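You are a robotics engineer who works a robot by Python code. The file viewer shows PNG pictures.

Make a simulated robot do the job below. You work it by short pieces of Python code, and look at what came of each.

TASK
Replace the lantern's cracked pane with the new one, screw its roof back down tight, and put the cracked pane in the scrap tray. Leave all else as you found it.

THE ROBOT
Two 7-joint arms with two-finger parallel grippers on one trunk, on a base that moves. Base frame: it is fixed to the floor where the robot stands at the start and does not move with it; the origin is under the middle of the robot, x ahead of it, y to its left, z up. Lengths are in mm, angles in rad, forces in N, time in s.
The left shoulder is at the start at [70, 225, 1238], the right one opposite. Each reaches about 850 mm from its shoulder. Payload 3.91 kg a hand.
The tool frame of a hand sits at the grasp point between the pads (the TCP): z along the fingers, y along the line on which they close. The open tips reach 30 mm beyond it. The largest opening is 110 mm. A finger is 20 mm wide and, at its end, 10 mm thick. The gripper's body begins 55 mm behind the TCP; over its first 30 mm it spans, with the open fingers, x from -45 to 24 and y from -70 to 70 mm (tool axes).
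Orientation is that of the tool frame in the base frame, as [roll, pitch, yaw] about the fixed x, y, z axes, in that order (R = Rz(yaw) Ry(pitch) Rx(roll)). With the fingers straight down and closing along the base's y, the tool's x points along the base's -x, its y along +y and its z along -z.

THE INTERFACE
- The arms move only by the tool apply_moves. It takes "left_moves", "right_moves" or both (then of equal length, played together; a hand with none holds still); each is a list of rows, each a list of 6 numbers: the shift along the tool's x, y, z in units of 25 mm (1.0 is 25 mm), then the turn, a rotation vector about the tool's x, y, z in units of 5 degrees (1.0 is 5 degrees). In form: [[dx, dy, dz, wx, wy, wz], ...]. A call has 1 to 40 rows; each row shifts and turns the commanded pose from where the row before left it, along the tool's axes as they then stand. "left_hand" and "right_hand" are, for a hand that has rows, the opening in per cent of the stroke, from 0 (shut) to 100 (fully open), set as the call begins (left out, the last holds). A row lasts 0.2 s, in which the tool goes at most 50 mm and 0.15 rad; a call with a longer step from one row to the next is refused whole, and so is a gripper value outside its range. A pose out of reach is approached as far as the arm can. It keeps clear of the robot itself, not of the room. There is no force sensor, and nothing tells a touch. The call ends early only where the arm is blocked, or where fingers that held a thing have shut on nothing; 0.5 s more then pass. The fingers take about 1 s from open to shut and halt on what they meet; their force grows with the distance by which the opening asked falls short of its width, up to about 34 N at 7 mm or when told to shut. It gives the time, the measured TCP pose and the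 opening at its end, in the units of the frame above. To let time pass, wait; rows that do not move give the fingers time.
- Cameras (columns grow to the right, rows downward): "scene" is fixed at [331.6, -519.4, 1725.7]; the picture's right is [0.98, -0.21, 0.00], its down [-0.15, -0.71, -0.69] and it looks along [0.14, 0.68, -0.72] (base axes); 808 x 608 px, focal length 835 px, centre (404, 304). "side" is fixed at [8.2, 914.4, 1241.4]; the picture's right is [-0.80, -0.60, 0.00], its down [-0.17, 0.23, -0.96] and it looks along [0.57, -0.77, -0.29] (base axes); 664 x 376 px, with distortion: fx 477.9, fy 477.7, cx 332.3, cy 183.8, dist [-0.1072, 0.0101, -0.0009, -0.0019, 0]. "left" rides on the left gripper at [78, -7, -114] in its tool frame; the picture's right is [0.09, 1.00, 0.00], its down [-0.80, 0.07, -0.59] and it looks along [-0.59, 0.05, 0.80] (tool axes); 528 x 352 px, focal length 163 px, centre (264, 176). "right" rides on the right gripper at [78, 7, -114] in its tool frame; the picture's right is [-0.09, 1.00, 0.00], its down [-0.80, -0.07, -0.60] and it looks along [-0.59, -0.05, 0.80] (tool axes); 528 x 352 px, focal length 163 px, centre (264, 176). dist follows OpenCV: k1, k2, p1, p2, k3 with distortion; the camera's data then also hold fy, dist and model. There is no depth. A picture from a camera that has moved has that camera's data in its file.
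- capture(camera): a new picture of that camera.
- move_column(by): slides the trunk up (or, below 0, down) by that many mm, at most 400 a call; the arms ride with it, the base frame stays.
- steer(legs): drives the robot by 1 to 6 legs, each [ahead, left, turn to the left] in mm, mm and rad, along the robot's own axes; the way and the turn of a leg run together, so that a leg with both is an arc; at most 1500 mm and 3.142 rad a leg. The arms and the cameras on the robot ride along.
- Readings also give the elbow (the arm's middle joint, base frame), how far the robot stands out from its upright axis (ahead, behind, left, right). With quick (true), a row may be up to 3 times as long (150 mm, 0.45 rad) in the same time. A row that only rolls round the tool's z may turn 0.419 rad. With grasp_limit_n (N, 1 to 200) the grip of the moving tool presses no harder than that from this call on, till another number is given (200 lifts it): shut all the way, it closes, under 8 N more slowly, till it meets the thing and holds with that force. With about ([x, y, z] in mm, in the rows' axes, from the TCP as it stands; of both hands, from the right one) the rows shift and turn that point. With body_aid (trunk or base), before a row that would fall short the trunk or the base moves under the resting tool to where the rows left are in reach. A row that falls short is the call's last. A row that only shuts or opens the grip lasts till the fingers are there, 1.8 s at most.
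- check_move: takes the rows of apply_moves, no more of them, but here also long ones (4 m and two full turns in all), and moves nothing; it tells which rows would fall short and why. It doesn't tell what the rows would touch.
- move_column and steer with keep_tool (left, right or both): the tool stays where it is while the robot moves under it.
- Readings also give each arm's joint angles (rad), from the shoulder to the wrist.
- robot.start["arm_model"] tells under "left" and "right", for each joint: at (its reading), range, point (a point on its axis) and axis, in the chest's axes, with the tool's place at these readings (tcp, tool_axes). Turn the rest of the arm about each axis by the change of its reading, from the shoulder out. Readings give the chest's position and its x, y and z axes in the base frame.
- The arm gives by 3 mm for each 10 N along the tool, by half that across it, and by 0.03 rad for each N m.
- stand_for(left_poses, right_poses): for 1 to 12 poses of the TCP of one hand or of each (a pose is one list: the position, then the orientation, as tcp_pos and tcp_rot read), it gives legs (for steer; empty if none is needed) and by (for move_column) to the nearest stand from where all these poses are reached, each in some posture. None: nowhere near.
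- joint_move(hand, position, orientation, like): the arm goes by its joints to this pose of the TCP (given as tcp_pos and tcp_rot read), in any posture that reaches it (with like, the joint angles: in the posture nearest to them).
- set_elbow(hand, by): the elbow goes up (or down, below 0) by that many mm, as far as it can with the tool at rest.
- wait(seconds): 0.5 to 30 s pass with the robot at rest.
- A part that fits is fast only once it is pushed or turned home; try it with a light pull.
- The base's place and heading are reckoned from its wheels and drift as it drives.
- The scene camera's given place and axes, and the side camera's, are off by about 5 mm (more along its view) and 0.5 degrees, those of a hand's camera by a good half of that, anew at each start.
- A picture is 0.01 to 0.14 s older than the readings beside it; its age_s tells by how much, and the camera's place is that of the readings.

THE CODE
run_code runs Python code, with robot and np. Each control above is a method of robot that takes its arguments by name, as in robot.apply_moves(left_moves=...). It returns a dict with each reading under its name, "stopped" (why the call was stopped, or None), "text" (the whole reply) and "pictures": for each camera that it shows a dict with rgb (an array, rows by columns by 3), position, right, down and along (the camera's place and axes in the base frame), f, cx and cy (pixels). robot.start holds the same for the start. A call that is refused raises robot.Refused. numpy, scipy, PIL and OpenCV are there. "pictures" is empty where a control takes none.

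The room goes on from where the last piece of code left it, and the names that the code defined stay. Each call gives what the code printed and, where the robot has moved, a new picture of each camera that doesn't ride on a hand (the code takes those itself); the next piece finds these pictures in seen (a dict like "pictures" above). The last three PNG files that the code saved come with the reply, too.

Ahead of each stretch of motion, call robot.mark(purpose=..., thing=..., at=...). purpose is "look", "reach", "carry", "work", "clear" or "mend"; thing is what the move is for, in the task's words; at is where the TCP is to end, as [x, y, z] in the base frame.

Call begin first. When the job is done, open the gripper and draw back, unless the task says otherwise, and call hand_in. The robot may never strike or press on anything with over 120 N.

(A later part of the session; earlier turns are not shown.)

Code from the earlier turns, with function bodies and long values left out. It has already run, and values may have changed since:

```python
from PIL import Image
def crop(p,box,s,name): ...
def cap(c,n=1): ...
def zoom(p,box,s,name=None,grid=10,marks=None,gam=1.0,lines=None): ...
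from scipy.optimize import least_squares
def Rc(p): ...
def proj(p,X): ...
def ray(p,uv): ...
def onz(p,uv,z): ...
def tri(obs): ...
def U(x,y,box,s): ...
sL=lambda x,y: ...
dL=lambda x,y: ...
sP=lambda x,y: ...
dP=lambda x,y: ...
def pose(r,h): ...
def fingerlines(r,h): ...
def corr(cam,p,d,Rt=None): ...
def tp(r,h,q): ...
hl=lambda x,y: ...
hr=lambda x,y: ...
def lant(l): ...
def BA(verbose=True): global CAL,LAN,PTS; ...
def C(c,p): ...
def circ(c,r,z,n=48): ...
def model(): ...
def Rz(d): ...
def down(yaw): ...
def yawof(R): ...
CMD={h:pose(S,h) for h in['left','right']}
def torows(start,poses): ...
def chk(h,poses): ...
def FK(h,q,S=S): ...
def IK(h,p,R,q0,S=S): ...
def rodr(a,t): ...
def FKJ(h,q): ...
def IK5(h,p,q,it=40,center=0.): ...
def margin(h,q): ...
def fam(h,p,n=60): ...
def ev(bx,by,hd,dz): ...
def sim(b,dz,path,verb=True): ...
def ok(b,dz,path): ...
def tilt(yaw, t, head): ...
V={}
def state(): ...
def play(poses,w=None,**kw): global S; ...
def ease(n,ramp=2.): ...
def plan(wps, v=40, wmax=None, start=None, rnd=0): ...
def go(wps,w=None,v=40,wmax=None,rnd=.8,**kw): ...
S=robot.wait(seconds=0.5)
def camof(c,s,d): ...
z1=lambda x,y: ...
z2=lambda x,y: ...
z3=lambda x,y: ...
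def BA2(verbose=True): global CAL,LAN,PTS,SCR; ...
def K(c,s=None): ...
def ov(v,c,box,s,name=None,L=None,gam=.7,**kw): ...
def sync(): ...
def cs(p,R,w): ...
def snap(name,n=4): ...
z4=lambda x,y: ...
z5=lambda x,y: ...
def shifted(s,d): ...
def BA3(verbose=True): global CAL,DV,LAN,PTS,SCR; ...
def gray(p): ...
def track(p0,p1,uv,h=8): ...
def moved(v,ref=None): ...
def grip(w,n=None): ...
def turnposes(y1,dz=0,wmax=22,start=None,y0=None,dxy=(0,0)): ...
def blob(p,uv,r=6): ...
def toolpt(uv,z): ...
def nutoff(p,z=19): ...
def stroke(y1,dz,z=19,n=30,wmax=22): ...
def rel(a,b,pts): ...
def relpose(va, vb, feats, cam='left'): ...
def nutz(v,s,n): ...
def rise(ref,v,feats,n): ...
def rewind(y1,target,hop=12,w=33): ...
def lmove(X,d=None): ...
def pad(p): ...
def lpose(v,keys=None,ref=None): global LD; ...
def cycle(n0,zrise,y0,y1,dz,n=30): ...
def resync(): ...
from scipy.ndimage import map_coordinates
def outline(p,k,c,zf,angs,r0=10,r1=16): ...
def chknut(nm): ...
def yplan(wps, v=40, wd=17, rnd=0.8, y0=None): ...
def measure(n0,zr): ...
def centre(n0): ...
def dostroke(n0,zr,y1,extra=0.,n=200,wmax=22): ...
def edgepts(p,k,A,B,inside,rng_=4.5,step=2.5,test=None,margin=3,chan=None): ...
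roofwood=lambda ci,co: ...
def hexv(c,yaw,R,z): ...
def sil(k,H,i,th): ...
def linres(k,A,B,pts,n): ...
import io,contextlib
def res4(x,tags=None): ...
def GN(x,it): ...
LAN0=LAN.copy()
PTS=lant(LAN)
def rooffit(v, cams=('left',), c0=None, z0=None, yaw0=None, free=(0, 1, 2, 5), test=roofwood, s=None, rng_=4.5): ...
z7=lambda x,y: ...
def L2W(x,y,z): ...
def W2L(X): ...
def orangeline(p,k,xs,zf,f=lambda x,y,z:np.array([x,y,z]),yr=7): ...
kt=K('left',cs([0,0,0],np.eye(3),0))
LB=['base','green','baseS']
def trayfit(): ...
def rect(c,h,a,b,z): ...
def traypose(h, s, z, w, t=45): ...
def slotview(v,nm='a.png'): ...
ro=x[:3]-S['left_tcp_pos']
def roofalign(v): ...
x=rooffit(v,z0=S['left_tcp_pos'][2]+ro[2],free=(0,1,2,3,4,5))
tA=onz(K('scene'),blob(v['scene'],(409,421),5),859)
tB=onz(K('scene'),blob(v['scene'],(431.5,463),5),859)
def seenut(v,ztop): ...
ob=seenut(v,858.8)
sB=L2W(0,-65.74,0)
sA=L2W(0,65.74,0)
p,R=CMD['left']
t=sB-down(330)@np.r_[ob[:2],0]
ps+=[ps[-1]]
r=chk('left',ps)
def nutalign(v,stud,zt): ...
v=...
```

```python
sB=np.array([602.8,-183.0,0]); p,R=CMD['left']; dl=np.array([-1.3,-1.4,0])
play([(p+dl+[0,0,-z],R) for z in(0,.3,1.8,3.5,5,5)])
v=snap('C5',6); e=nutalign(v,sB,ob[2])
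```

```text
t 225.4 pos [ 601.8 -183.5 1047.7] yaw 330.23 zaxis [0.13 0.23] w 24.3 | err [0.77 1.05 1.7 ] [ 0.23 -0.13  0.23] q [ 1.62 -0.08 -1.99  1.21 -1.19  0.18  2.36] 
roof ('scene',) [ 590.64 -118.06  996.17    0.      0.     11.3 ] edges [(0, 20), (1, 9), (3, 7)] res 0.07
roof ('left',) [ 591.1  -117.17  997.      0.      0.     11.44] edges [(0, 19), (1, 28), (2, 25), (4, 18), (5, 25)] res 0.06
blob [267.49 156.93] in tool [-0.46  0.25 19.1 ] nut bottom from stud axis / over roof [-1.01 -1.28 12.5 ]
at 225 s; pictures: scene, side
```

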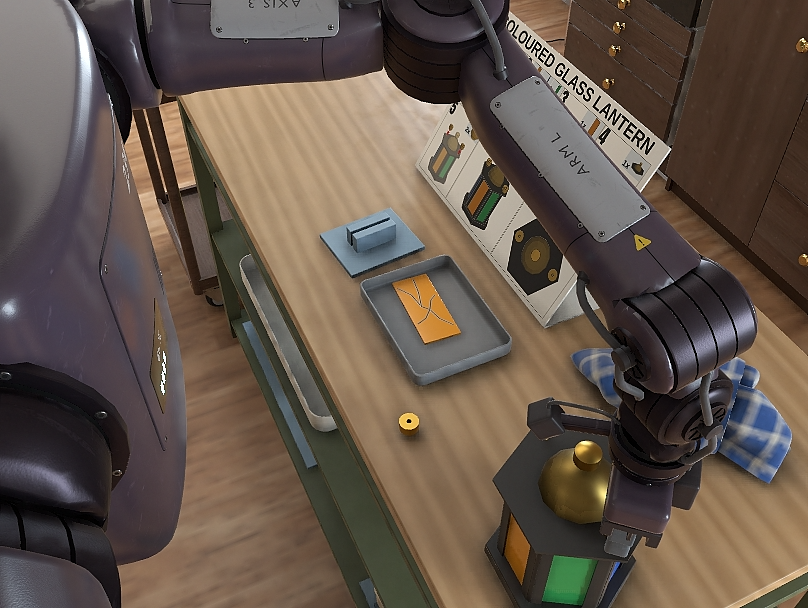

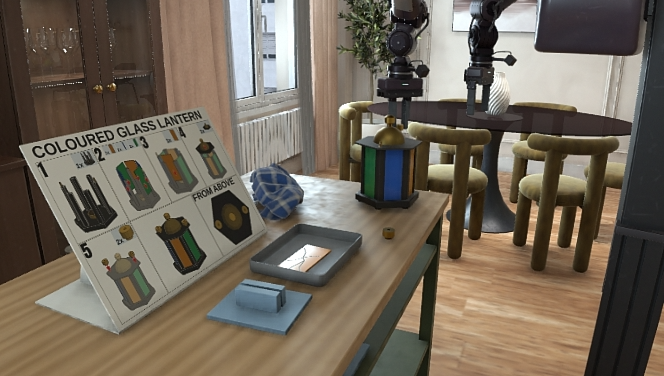

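```python
p,R=CMD['left']; dl=np.array([.9,1.15,0])
play([(p+dl*.5+[0,0,1.2],R),(p+dl+[0,0,1.8],R),(p+dl+[0,0,1.8],R)])
v=snap('C6',6); e=nutalign(v,sB,ob[2])
if np.hypot(*e[:2])<.7:
    p,R=CMD['left']; play([(p+[-e[0]/2,-e[1]/2,-z],R) for z in(1.5,3,4,4)])
    v=snap('C7',6); e=nutalign(v,sB,ob[2])
```

```text
t 226.1 pos [ 602.1 -183.7 1047.9] yaw 330.23 zaxis [0.02 0.16] w 24.3 | err [ 0.17 -0.3   0.1 ] [ 0.16 -0.02  0.23] q [ 1.62 -0.08 -1.98  1.21 -1.19  0.18  2.35] 
roof ('scene',) [ 590.66 -118.05  996.17    0.      0.     11.34] edges [(0, 20), (1, 9), (3, 8)] res 0.05
roof ('left',) [ 591.07 -118.26  996.24    0.      0.     11.49] edges [(0, 19), (1, 28), (2, 25), (4, 19), (5, 26)] res 0.05
blob [267.52 156.94] in tool [-0.47  0.28 19.1 ] nut bottom from stud axis / over roof [-0.72 -0.4  13.46]
at 226 s; pictures: scene, side
```

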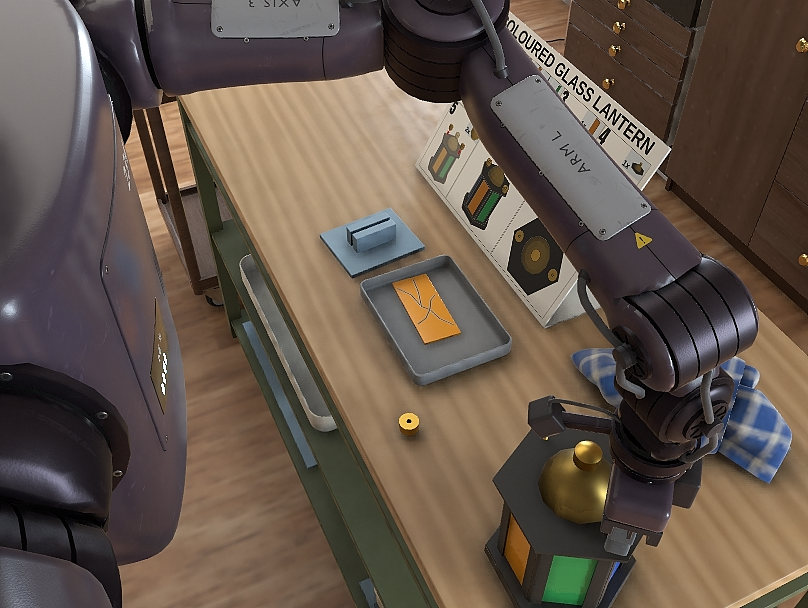

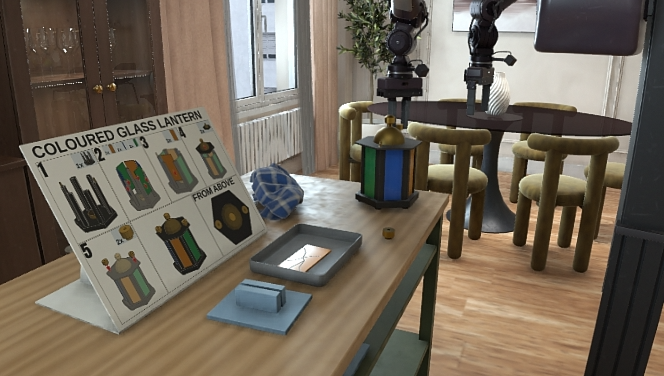

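```python
p,R=CMD['left']; play([(p+[.65,.4,-z],R) for z in(.3,1.6,3,4,4)])
v=snap('C7',6); e=nutalign(v,sB,ob[2])
```

```text
t 227.3 pos [ 603.2 -183.2 1043.7] yaw 330.23 zaxis [-0.03  0.06] w 24.3 | err [ 0.62 -0.2  -0.1 ] [0.06 0.03 0.23] q [ 1.61 -0.08 -1.99  1.2  -1.18  0.18  2.35] 
roof ('scene',) [ 590.65 -118.06  996.17    0.      0.     11.3 ] edges [(0, 20), (1, 9), (3, 7)] res 0.06
roof ('left',) [ 590.98 -118.34  996.74    0.      0.     11.51] edges [(0, 18), (1, 27), (2, 25), (4, 18), (5, 26)] res 0.06
blob [267.49 156.94] in tool [-0.47  0.25 19.1 ] nut bottom from stud axis / over roof [0.34 0.05 8.76]
at 227 s; pictures: scene, side
```

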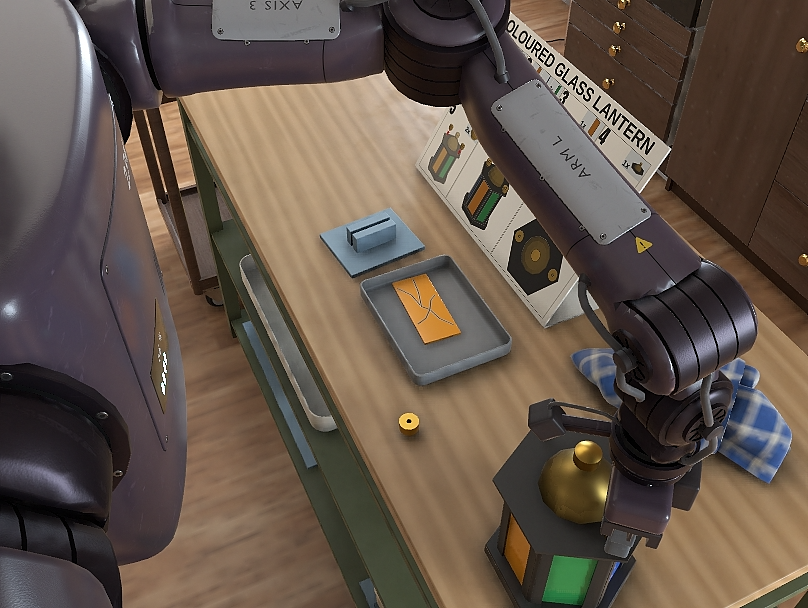

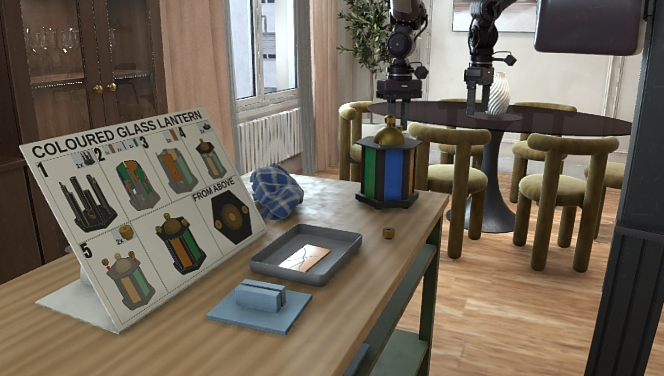

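```python
p,R=CMD['left']; play([(p+[-.15,0,-z],R) for z in(2,4,5.8,5.8)])
v=snap('C8',6); e=nutalign(v,sB,ob[2])
assert e[2]<5.8
robot.mark(purpose='work',thing="screw the first nut down on the lantern's roof",at=[sB[0],sB[1],1034])
play(turnposes(40,-1.1,wmax=18,dxy=(sB-CMD['left'][0])[:2]))
def nutrise(v,stud,quiet=True):
    # height of the nut over its seat, from the ray to its hole and the stud's axis, relative to the roof
    with contextlib.redirect_stdout(io.StringIO()):
        xs=rooffit(v,('scene',),free=(0,1,5)); xl=rooffit(v)
    st=xl[:3]+Rz(xl[5]-ROOF[5])@(np.r_[stud[:2],LAN0[3]]-ROOF[:3]); k=K('left',v['R'])
    uv=blob(v['left'],blob(v['left'],(267.5,156.5),7)); so=least_squares(lambda z:proj(k,st+[0,0,19.14+z[0]])-uv,[0])
    print('nut height %.2f'%so.x[0],'res',so.fun,'roof (scene)',xs[[0,1,5]],'tool z %.1f'%(v['R']['left_tcp_pos'][2]-st[2]-19.14-so.x[0])); return so.x[0],xs
ROOF=np.array([590.68,-118.02,996.17,0,0,11.4])
v=snap('C9',6); nutrise(v,sB); lpose(v,LB); LD=np.array([1.05,-.25,.95])
ov(v,'left',(200,80,380,200),6,'a.png')
```

```text
t 228.2 pos [ 603.5 -182.8 1037.1] yaw 330.11 zaxis [-0.03  0.06] w 24.3 | err [ 1.07  0.2  -0.9 ] [0.06 0.03 0.11] q [ 1.59 -0.09 -2.    1.19 -1.18  0.18  2.34] 
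roof ('scene',) [ 591.52 -116.13  996.17    0.      0.     13.36] edges [(0, 21), (1, 8), (3, 6), (5, 13)] res 0.58
roof ('left',) [ 591.28 -117.58  996.05    0.      0.     11.41] edges [(0, 17), (1, 27), (2, 25), (4, 17), (5, 25)] res 0.04
blob [267.53 156.98] in tool [-0.51  0.29 19.1 ] nut bottom from stud axis / over roof [3.72 2.16 2.85]
t 232.3 pos [ 602.7 -183.  1036.3] yaw 39.68 zaxis [ 0.06 -0.07] w 24.2 | err [-0.1  0.  -0.6] [-0.07 -0.06 -0.32] q [ 1.76 -0.17 -2.27  1.26 -0.91  0.38 -2.52] 
nut height -2586.18 res [ -11.68 -101.27] roof (scene) [ 590.71 -118.09   11.42] tool z 2468.5
lantern [ 1.17 -0.14  1.11] ['base', 'green', 'baseS'] [ 0.18  0.14 11.69]
at 232 s; pictures: scene, side, a.png
```

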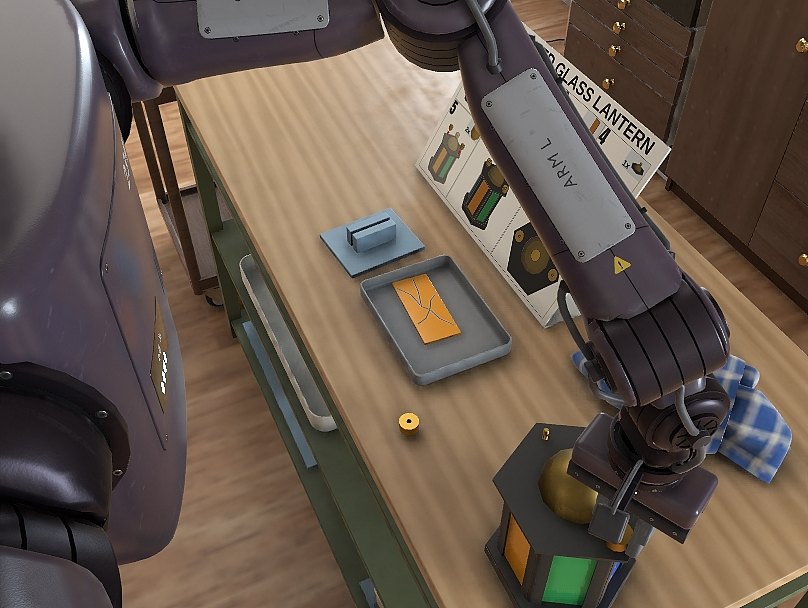

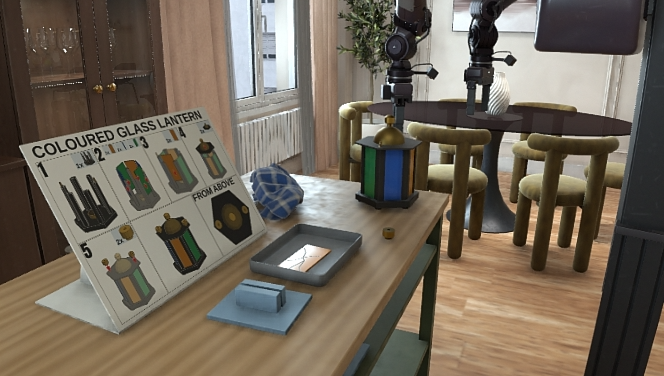

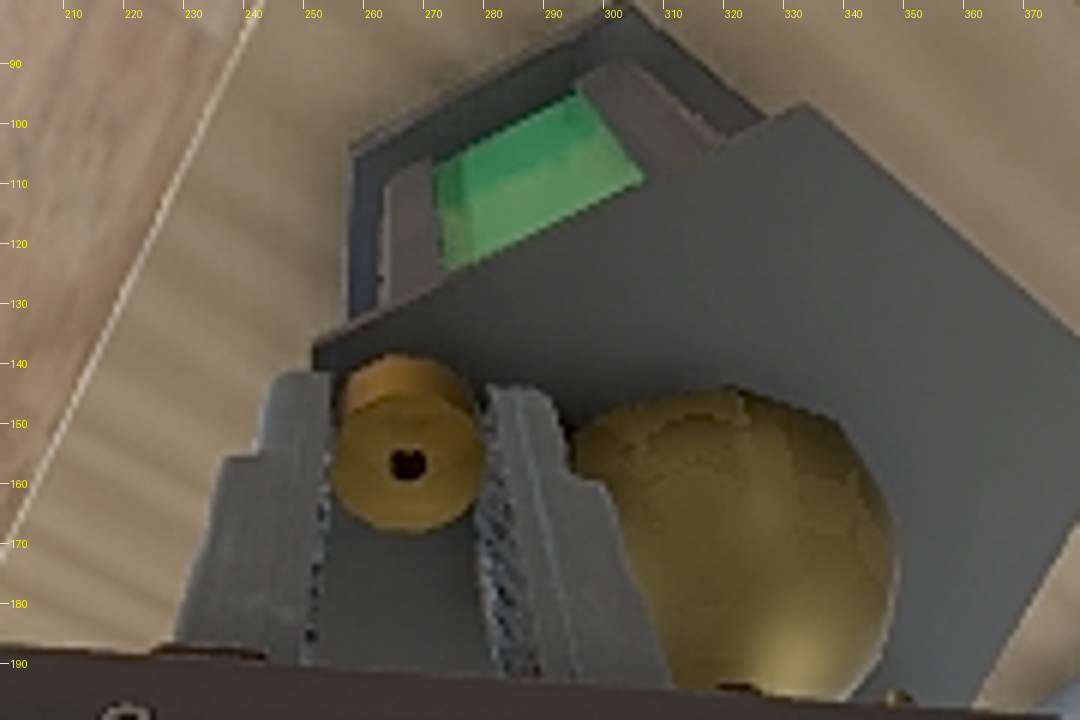

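```python
rewind(330,[sB[0],sB[1],1015.3+3+18],hop=9)
v=snap('C10',6); h1,_=nutrise(v,sB); print(v['side']['rgb'][123:133,399,2])
keep=ROOF.copy(); k2=LD.copy()
for nm,d in[('B5',[0,0,0]),('B7o',[0,0,0]),('B9',[.85,-.45,.82])]:
    LD=np.array(d,float); ROOF=np.r_[lmove(PTS['knob'])[:2],996.17,0,0,np.degrees(LAN0[2])+LD[2]]; print(nm,end=' '); nutrise(V[nm],lmove(PTS['nutB']))
ROOF=keep; LD=k2
```

```text
t 236.6 pos [ 602.3 -183.5 1035.6] yaw 330.00 zaxis [-0.12 -0.1 ] w 33.3 | err [-0.5 -0.5 -0.7] [-0.1   0.12  0.  ] q [ 1.53 -0.07 -1.91  1.16 -1.24  0.1   2.29] 
nut height 6.39 res [-0.19  0.01] roof (scene) [ 590.27 -116.77   11.66] tool z 13.9
[163 164 164 162 161 107  84  57  45  34]
B5 nut height 0.49 res [ 0.07 -0.  ] roof (scene) [ 588.8  -118.59   10.4 ] tool z 19.1
B7o nut height 1.43 res [ 0.03 -0.  ] roof (scene) [ 588.76 -118.6    10.34] tool z 21.3
B9 nut height 3.74 res [ 0.28 -0.01] roof (scene) [ 589.6  -119.     11.13] tool z 20.9
at 237 s; pictures: scene, side
```

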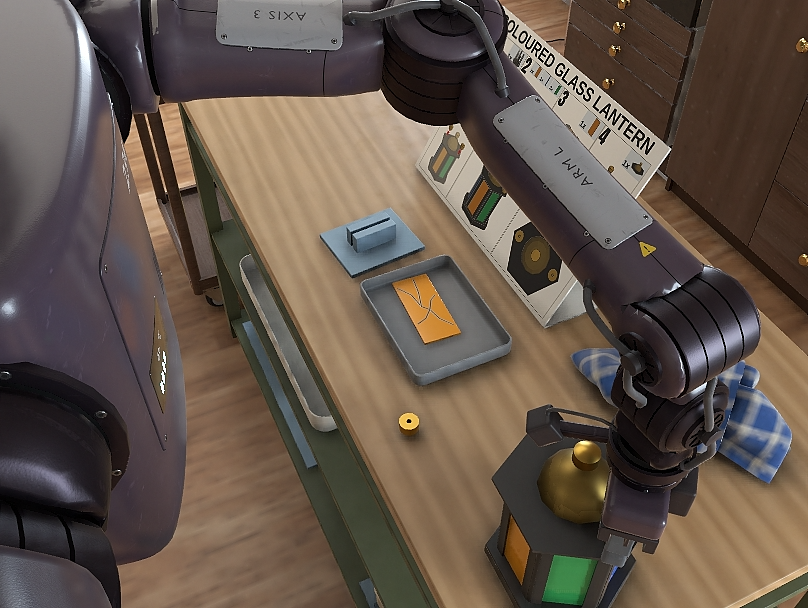

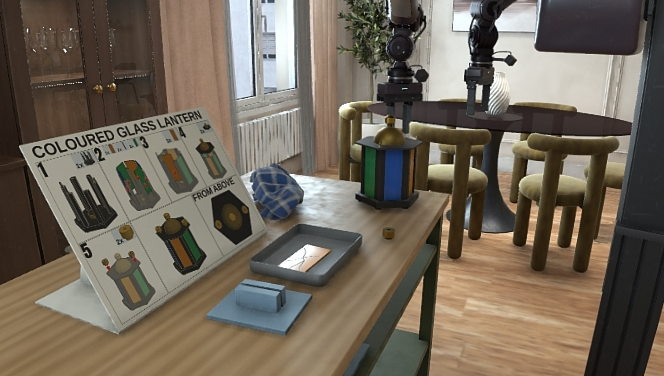

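```python
lpose(v,LB); LD=k2.copy()
rooffit(v); rooffit(v,free=(0,1,2,3,4,5)); rooffit(v,('scene',),free=(0,1,5)); print(blob(v['left'],(267.5,156.5),7))
for nm,uv in[('W',(492,479)),('SW',(534,552)),('base',(485,547)),('green',(541,600)),('knob',(587,462)),('studA',(545,434))]:
    print(nm,track(pad(V['C9']['scene']),pad(v['scene']),uv,6),track(pad(V['C7']['scene']),pad(v['scene']),uv,6))
Image.fromarray(np.hstack([ov(q,'scene',(475,400,675,608),4.5) for q in(V['C8'],v)])).save('b.png')
Image.fromarray(np.hstack([ov(q,'left',(210,0,460,200),3.6) for q in(V['C8'],v)])).save('a.png')
```

```text
lantern [ 1.15 -0.02  1.18] ['base', 'green', 'baseS'] [ 0.14  0.11 11.77]
roof ('left',) [ 591.   -117.31  996.21    0.      0.     10.58] edges [(0, 18), (1, 27), (2, 26), (4, 17), (5, 25)] res 0.06
roof ('left',) [ 591.01 -117.36  996.13    0.14    0.03   10.6 ] edges [(0, 18), (1, 27), (2, 26), (4, 17), (5, 25)] res 0.05
roof ('scene',) [ 590.27 -116.77  996.17    0.      0.     11.66] edges [(0, 19), (1, 9), (5, 15)] res 0.37
[268.55 158.81]
W [-0.92 -1.21  0.99] [-0.96 -1.12  0.99]
SW [-1.89  9.11  0.9 ] [-1.91  9.11  0.9 ]
base [-0.01  0.03  1.  ] [-0.01 -0.01  1.  ]
green [ 0.01 -0.12  0.99] [ 0.01 -0.1   0.99]
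knob [-8.96 -8.35  0.38] [-0.96 -0.04  0.97]
studA [ 6.82 -2.18  0.32] [-2.81  5.88  0.94]
at 237 s; pictures: b.png, a.png
```

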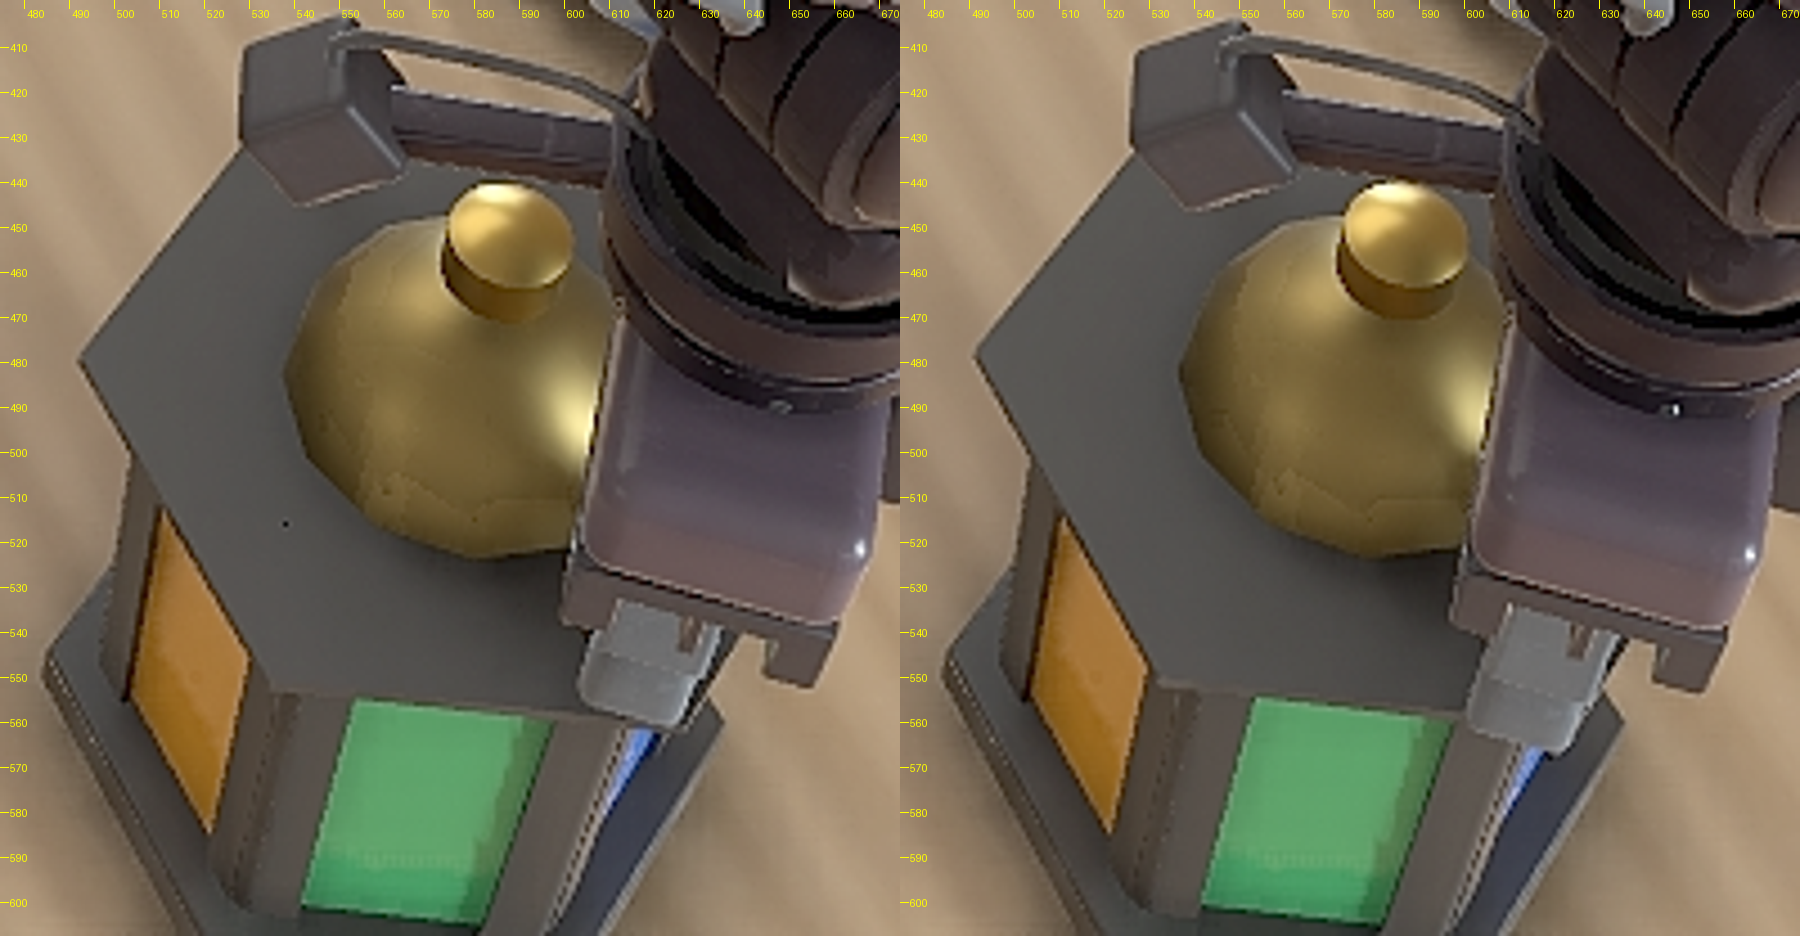

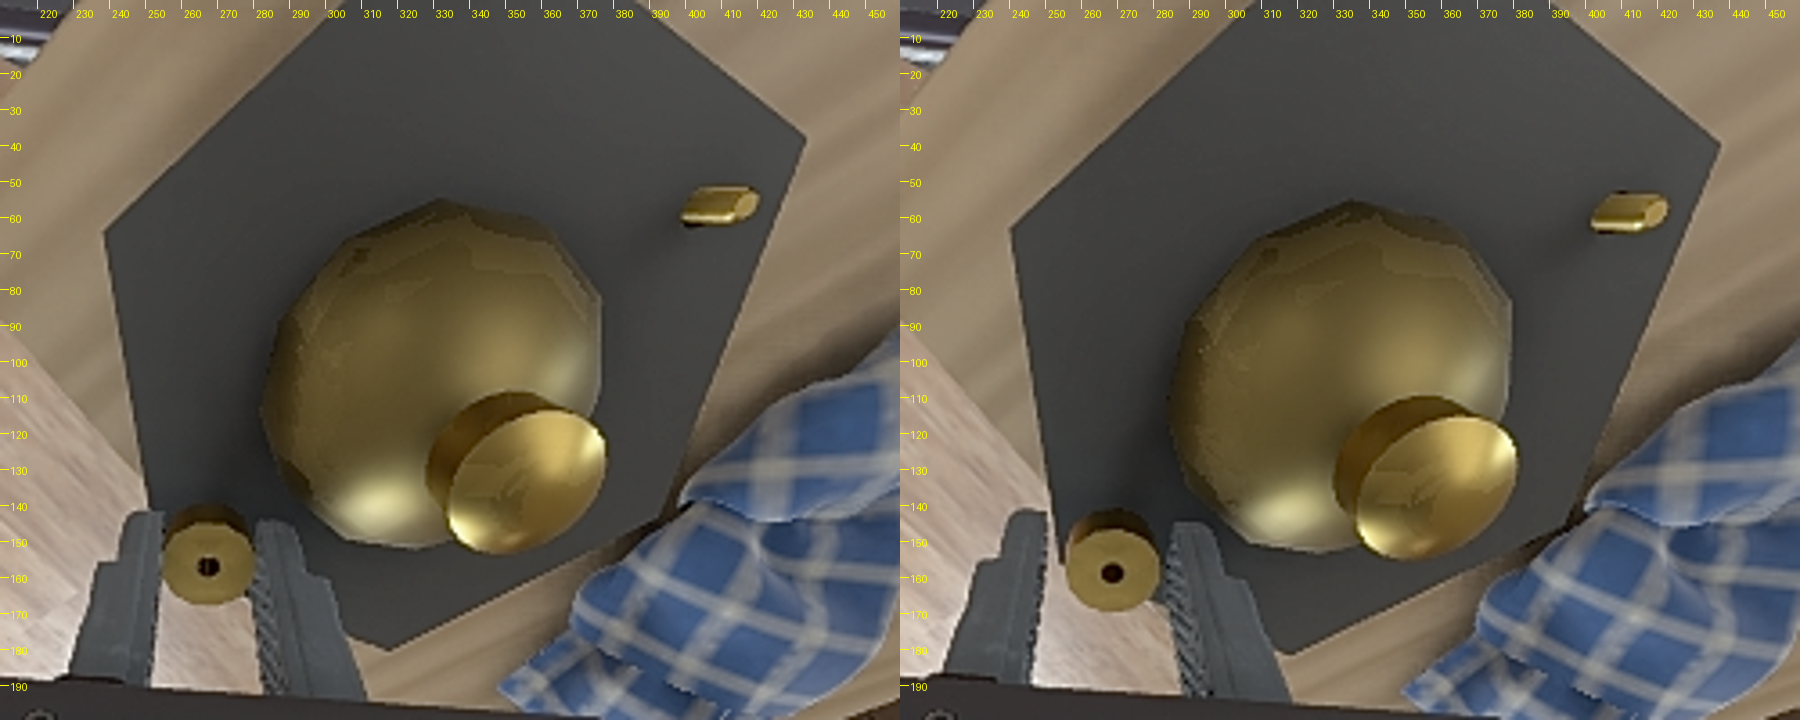

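```python
def lant_moved(v,ref='R7'):
    t=[track(pad(V[ref]['scene']),pad(v['scene']),uv,6)[:2] for uv in((485,547),(541,600))]; print('lantern px',np.ravel(t)); return np.abs(t).max()
def sidez(v): print('side',v['side']['rgb'][126:132,399,2])
def centre_on(stud,h):
    v=snap('tmp',4); o=seenut(v,1015.3+h); assert np.abs(o[:2]).max()<4.5; p,R=CMD['left']
    if np.hypot(*o[:2])>2.2: play([(p+R@np.array([o[0],o[1],0])*.7,R)]*2)
    return v
def cw(stud,h,y1,n,wmax=22):
    dxy=(stud-CMD['left'][0])[:2]; dxy*=min(1,1.5/max(1e-6,np.linalg.norm(dxy))); d=(yawof(CMD['left'][1])%360-y1)/360; d=min(d,max(h,0))
    play([CMD['left']]+turnposes(y1,-d,wmax,dxy=dxy),0,grasp_limit_n=n)
    v=snap('end',4); assert lant_moved(v)<2.5; return h-d
hB=2.4
centre_on(sB,hB); hB=cw(sB,hB,58,20)
rewind(322,[sB[0],sB[1],1015.3+hB+19],hop=12,w=32); v=centre_on(sB,hB); sidez(v)
hB=cw(sB,hB,58,20)
rewind(322,[sB[0],sB[1],1015.3+hB+19],hop=12,w=32); v=centre_on(sB,hB); sidez(v); print(hB); rooffit(v,free=(0,1,2,3,4,5))
```

```text
nut [268.56 158.81] [-1.75  1.4  17.9 ]
t 237.0 pos [ 603.3 -183.4 1036.6] yaw 330.00 zaxis [-0.21 -0.25] w 33.3 | err [-1.05 -0.64  0.3 ] [-0.25  0.21  0.  ] q [ 1.53 -0.07 -1.91  1.15 -1.24  0.1   2.28] 
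t 241.0 pos [ 603.1 -183.3 1036.2] yaw 57.96 zaxis [ 0.1  -0.13] w 24.1 | err [ 0.23 -0.31  0.66] [-0.13 -0.1  -0.04] q [ 1.74 -0.15 -2.22  1.26 -0.96  0.35 -2.25] 
lantern px [-0.01 -0.   -0.   -0.02]
t 245.3 pos [ 602.7 -183.4 1034.5] yaw 322.09 zaxis [ 0.12 -0.21] w 32.4 | err [-0.1  -0.4  -1.44] [-0.21 -0.12  0.09] q [ 1.53 -0.06 -1.9   1.17 -1.24  0.09  2.15] 
nut [266.7  158.56] [-1.43 -0.44 17.56]
side [164 162 123  80  63  48]
t 249.3 pos [ 602.3 -183.5 1035.1] yaw 57.79 zaxis [ 0.22 -0.14] w 24.1 | err [-0.5  -0.5  -0.11] [-0.14 -0.22 -0.21] q [ 1.71 -0.14 -2.2   1.24 -0.98  0.33 -2.27] 
lantern px [-0.02  0.01  0.   -0.07]
t 253.4 pos [ 602.  -183.4 1032.4] yaw 321.92 zaxis [-0.28  0.1 ] w 32.2 | err [-0.8  -0.4  -2.81] [ 0.1   0.28 -0.08] q [ 1.53 -0.07 -1.91  1.16 -1.24  0.1   2.15] 
nut [267.99 159.76] [-1.83  0.83 16.19]
side [162 163 142  80  63  47]
0.9111111111111111
roof ('left',) [ 590.29 -118.02  996.23    0.04    0.18   10.68] edges [(1, 27), (2, 24), (3, 6), (4, 21), (5, 32)] res 0.05
at 253 s; pictures: scene, side
```

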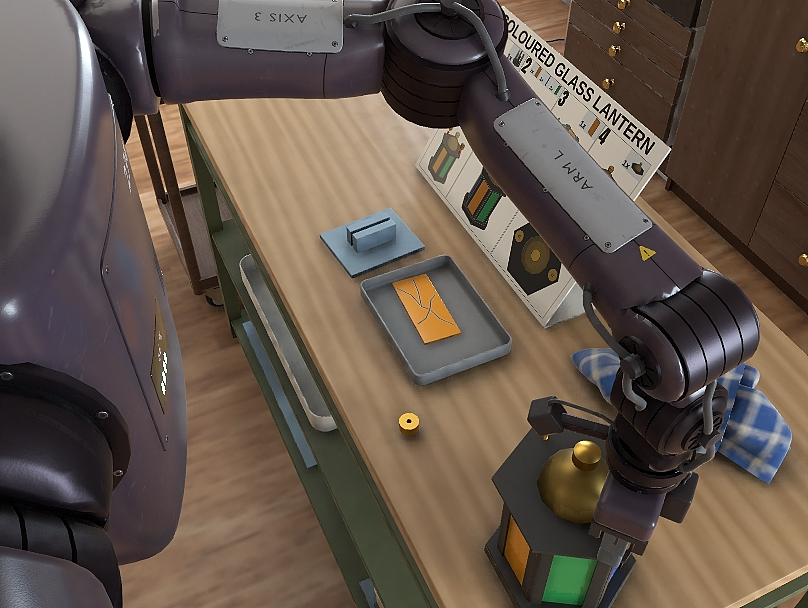

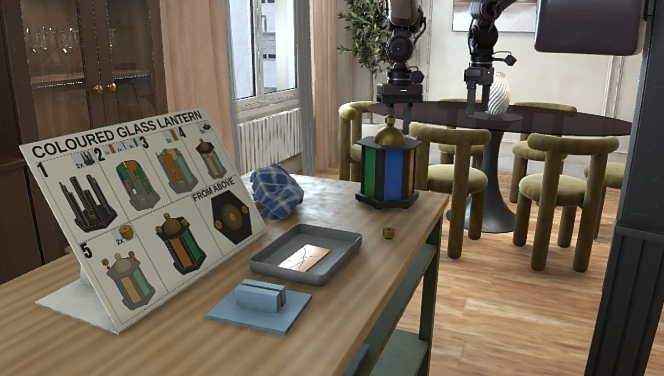

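```python
def height(stud,ve=None,vt=None):
    global ROOF
    ve=ve or V['end']; vt=vt or V['tmp']
    ROOF=rooffit(ve,('scene',),free=(0,1,5),c0=ROOF[:2],yaw0=ROOF[5]); print('W moved',track(ve['scene'],vt['scene'],(492,479),6))
    return nutrise(vt,stud)[0]
height(sB)
```

```text
roof ('scene',) [ 589.77 -117.64  996.17    0.      0.     10.61] edges [(0, 22), (1, 9), (5, 22)] res 0.06
W moved [0.02 0.01 1.  ]
nut height 2.09 res [ 0.17 -0.01] roof (scene) [ 589.77 -117.64   10.65] tool z 15.0
at 253 s; pictures: none, as the robot has not moved
```

```python
hB=1.7
hB=cw(sB,hB-.9,58,20); hB=.97
rewind(322,[sB[0],sB[1],1015.3+hB+19.5],hop=12,w=32); v=centre_on(sB,hB); sidez(v); height(sB)
hB=cw(sB,hB,58,9,wmax=18); V['Bend4']=V['end']
rewind(322,[sB[0],sB[1],1015.3+hB+19.5],hop=12,w=32); v=centre_on(sB,hB); sidez(v); height(sB); print(hB)
```

```text
t 257.6 pos [ 601.8 -183.5 1032.4] yaw 57.10 zaxis [-0.12 -0.47] w 25.2 | err [-1.   -0.5  -2.08] [-0.47  0.12 -0.9 ] q [ 1.7  -0.14 -2.19  1.24 -0.99  0.32 -2.29] 
lantern px [-0.01 -0.01 -0.04 -0.01]
t 261.7 pos [ 602.8 -181.3 1034.6] yaw 321.98 zaxis [ 0.24 -0.07] w 31.9 | err [ 0.    1.7  -1.17] [-0.07 -0.24 -0.02] q [ 1.52 -0.06 -1.89  1.16 -1.25  0.07  2.14] 
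nut [266.29 157.72] [-1.   -0.87 18.33]
side [161 164 155  96  67  50]
roof ('scene',) [ 589.73 -117.66  996.17    0.      0.     10.56] edges [(0, 22), (1, 10), (5, 22)] res 0.04
W moved [ 0.02 -0.01  1.  ]
nut height 1.06 res [ 0.3  -0.01] roof (scene) [ 589.75 -117.65   10.61] tool z 17.9
t 266.5 pos [ 603.8 -183.4 1033.6] yaw 57.79 zaxis [-0.04 -0.24] w 25.6 | err [ 1.   -0.4  -1.44] [-0.24  0.04 -0.21] q [ 1.72 -0.14 -2.2   1.25 -0.98  0.34 -2.27] 
lantern px [-0.01  0.01 -0.15 -0.04]
t 270.5 pos [ 602.5 -185.2 1032.9] yaw 321.98 zaxis [ 0.07 -0.01] w 32.4 | err [-0.3  -2.2  -2.14] [-0.01 -0.07 -0.02] q [ 1.52 -0.07 -1.89  1.15 -1.26  0.07  2.13] 
nut [268.39 157.01] [ 0.53  0.99 17.36]
side [162 163 157 104  68  50]
roof ('scene',) [ 589.75 -117.64  996.17    0.      0.     10.58] edges [(0, 22), (1, 9), (5, 22)] res 0.05
W moved [0.01 0.03 1.  ]
nut height 0.53 res [ 0.08 -0.  ] roof (scene) [ 589.76 -117.62   10.64] tool z 17.6
0.2366666666666667
at 271 s; pictures: scene, side
```

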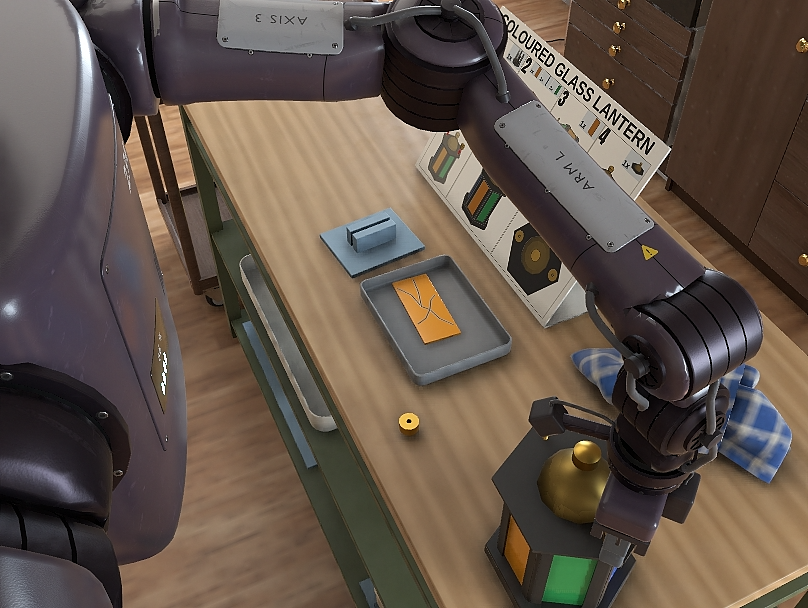

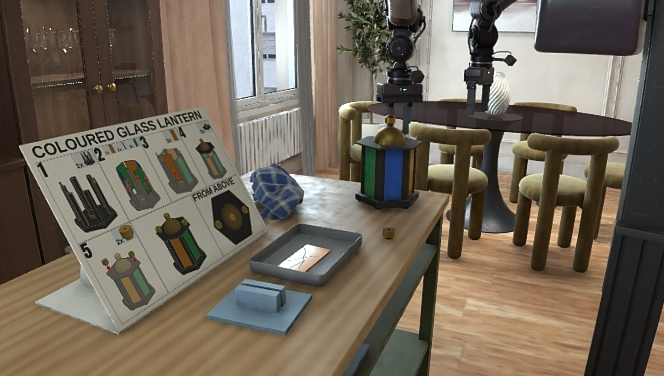

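```python
hB=cw(sB,.1,115,9,wmax=16); v0=snap('Bt0',6)
play([CMD['left']],0,grasp_limit_n=30); v1=snap('Bt1',6)
def tighten(deg,nm,ref):
    p,R=CMD['left']; y=yawof(R)%360; n=int(np.ceil(deg/5))
    play([(p,down(y-deg*(i+1)/n)) for i in range(n)]+[(p,down(y-deg))])
    v=snap(nm,8); lant_moved(v); print('W',track(V[ref]['scene'],v['scene'],(491,478),6)); return v
v=tighten(10,'Bt2','Bt1')
Image.fromarray(np.hstack([zoom(V[k]['left'],(247,135,289,177),14,gam=.7) for k in('Bt0','Bt1','Bt2')])).save('a.png')
```

```text
t 274.9 pos [ 602.1 -181.8 1033.9] yaw 115.03 zaxis [-0.01 -0.07] w 25.5 | err [-0.7   1.2  -1.04] [-0.07  0.01  0.03] q [ 1.7  -0.13 -2.17  1.23 -1.01  0.31 -1.29] 
lantern px [-0.03  0.   -0.22  0.06]
t 275.6 pos [ 602.1 -181.8 1033.9] yaw 114.91 zaxis [-0.16 -0.01] w 24.9 | err [-0.7   1.2  -1.04] [-0.01  0.16 -0.09] q [ 1.7  -0.14 -2.17  1.23 -1.01  0.32 -1.29] 
t 276.8 pos [ 602.1 -183.6 1034.3] yaw 104.71 zaxis [0.06 0.13] w 24.4 | err [-0.7  -0.6  -0.64] [ 0.13 -0.06 -0.29] q [ 1.72 -0.15 -2.21  1.25 -0.98  0.34 -1.44] 
lantern px [-0.03  0.   -0.2  -0.06]
W [-0.   -0.01  1.  ]
at 277 s; pictures: scene, side, a.png
```

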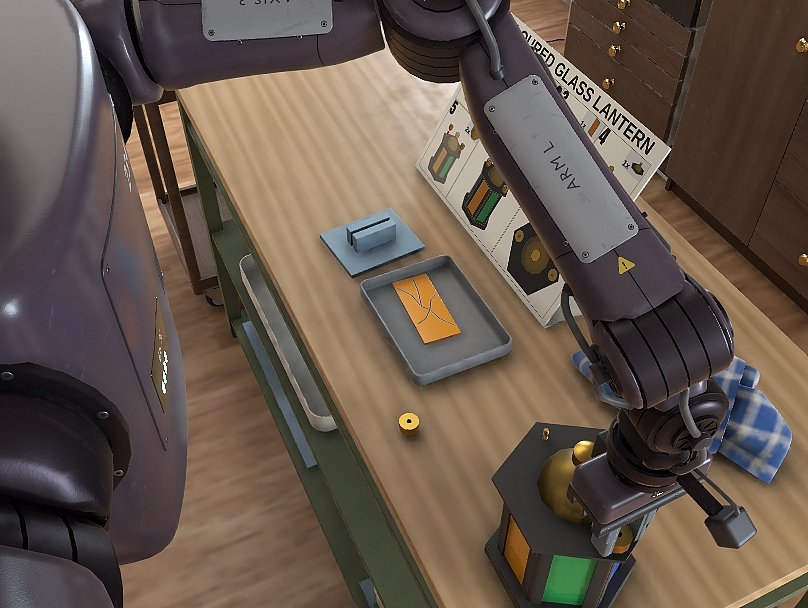

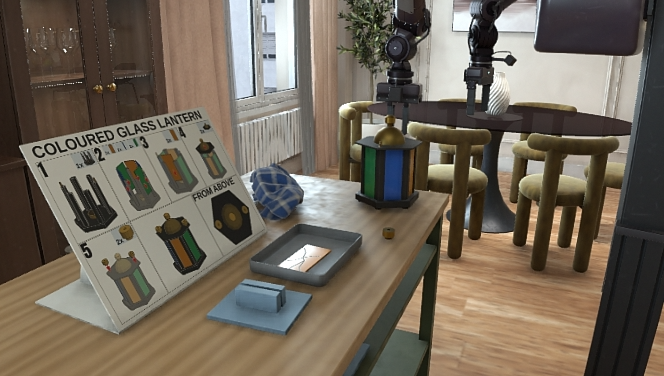

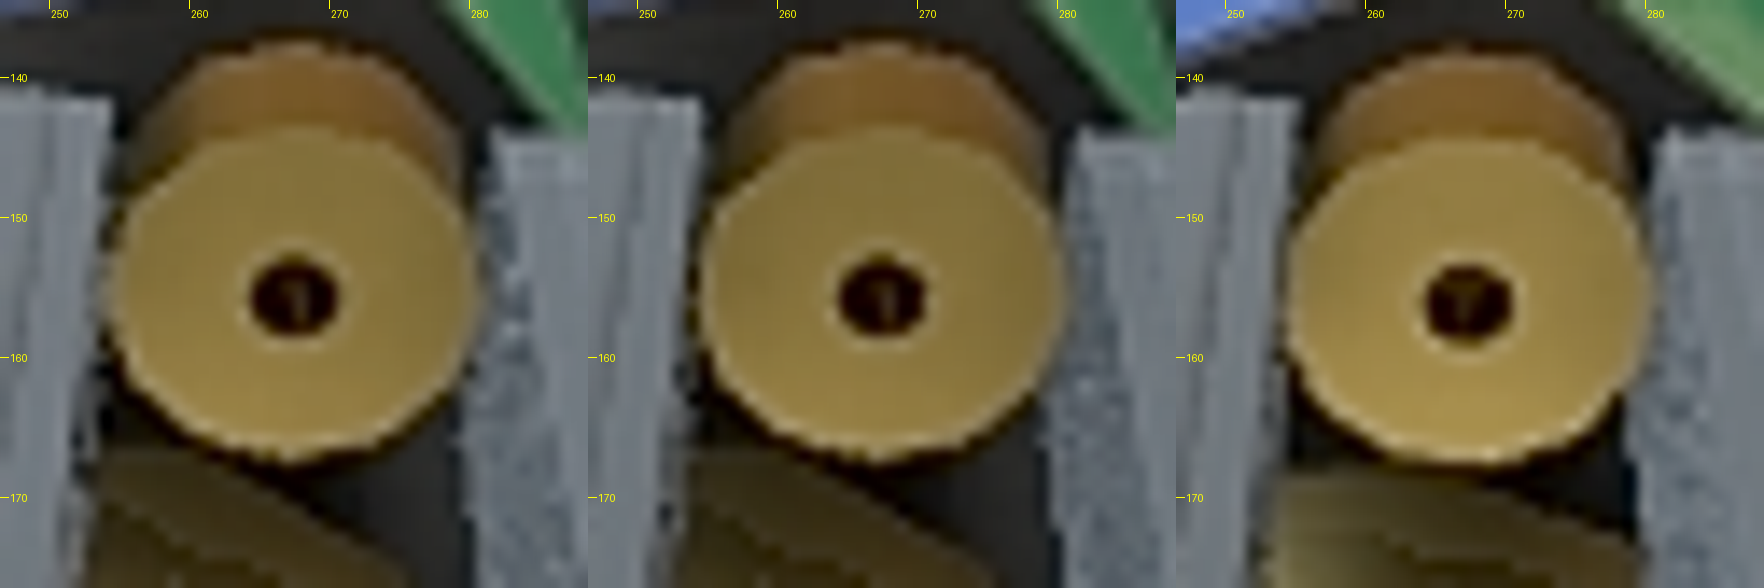

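```python
def outline2(p,k,c,zf,angs,sign=-1):
    a=p['rgb'].astype(float); Y=.5*a[...,0]+.5*a[...,1]; out=[]
    for t in angs:
        r=np.arange(10,16,.1); uv=proj(k,np.c_[c[0]+r*np.cos(t),c[1]+r*np.sin(t),np.full(len(r),zf)])
        d=sign*np.gradient(map_coordinates(Y,[uv[:,1],uv[:,0]],order=3)); w=np.clip(d-.3*d.max(),0,None); out.append((w*r).sum()/max(w.sum(),1e-9))
    return np.array(out)
def phase(v,zt=19):
    p={'rgb':v['left']['rgb'][:200,:320]}; uv=blob(p,blob(p,(267.5,156.5),7)); c=toolpt(uv,zt); res=[]; y=yawof(pose(v['R'],'left')[1])
    for angs,z in((np.radians(np.arange(125,236,1.5)),zt),(np.radians(np.arange(-50,51,1.5)),zt+14.5)):
        r=outline2(p,kt,c,z,angs); A=np.c_[np.ones(len(angs)),np.cos(angs),np.sin(angs),np.cos(12*angs),np.sin(12*angs)]; x=np.linalg.lstsq(A,r,rcond=None)[0]
        ph=np.degrees(np.arctan2(x[4],x[3]))/12; res.append('amp %.2f tool %5.1f world %5.1f'%(np.hypot(x[3],x[4]),ph%30,(y-ph)%30))
    return 'yaw %.1f w %.1f | '%(y%360,v['R']['left_width'])+' | '.join(res)
for nm in['B3','B4','B6','tmp2','C9','Bend4','Bt0','Bt1','Bt2']: print(nm,phase(V[nm]))
Image.fromarray(np.hstack([zoom(V[k]['left'],(225,100,310,185),10,gam=.7) for k in('B4','Bt2')])).save('a.png')
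Image.fromarray(np.hstack([zoom(V[k]['scene'],(595,515,640,570),12,gam=.7) for k in('B4','Bt1','Bt2')])).save('b.png')
```

```text
B3 yaw 54.9 w 24.7 | amp 0.15 tool  14.7 world  10.2 | amp 0.13 tool  15.9 world   9.0
B4 yaw 100.0 w 24.7 | amp 0.16 tool  15.6 world  24.4 | amp 0.13 tool  15.9 world  24.1
B6 yaw 49.8 w 33.1 | amp 0.14 tool  18.9 world   0.9 | amp 0.11 tool  20.7 world  29.1
tmp2 yaw 40.1 w 33.0 | amp 0.18 tool   5.1 world   5.0 | amp 0.18 tool   7.7 world   2.4
C9 yaw 39.7 w 24.2 | amp 0.16 tool  17.5 world  22.2 | amp 0.17 tool  14.9 world  24.8
Bend4 yaw 57.8 w 25.6 | amp 0.14 tool   7.8 world  20.0 | amp 0.10 tool   8.1 world  19.6
Bt0 yaw 115.0 w 25.5 | amp 0.18 tool  26.6 world  28.4 | amp 0.21 tool  25.6 world  29.4
Bt1 yaw 114.9 w 24.9 | amp 0.17 tool  26.8 world  28.1 | amp 0.23 tool  25.6 world  29.3
Bt2 yaw 104.7 w 24.4 | amp 0.12 tool  18.1 world  26.6 | amp 0.14 tool  15.4 world  29.3
at 277 s; pictures: a.png, b.png
```

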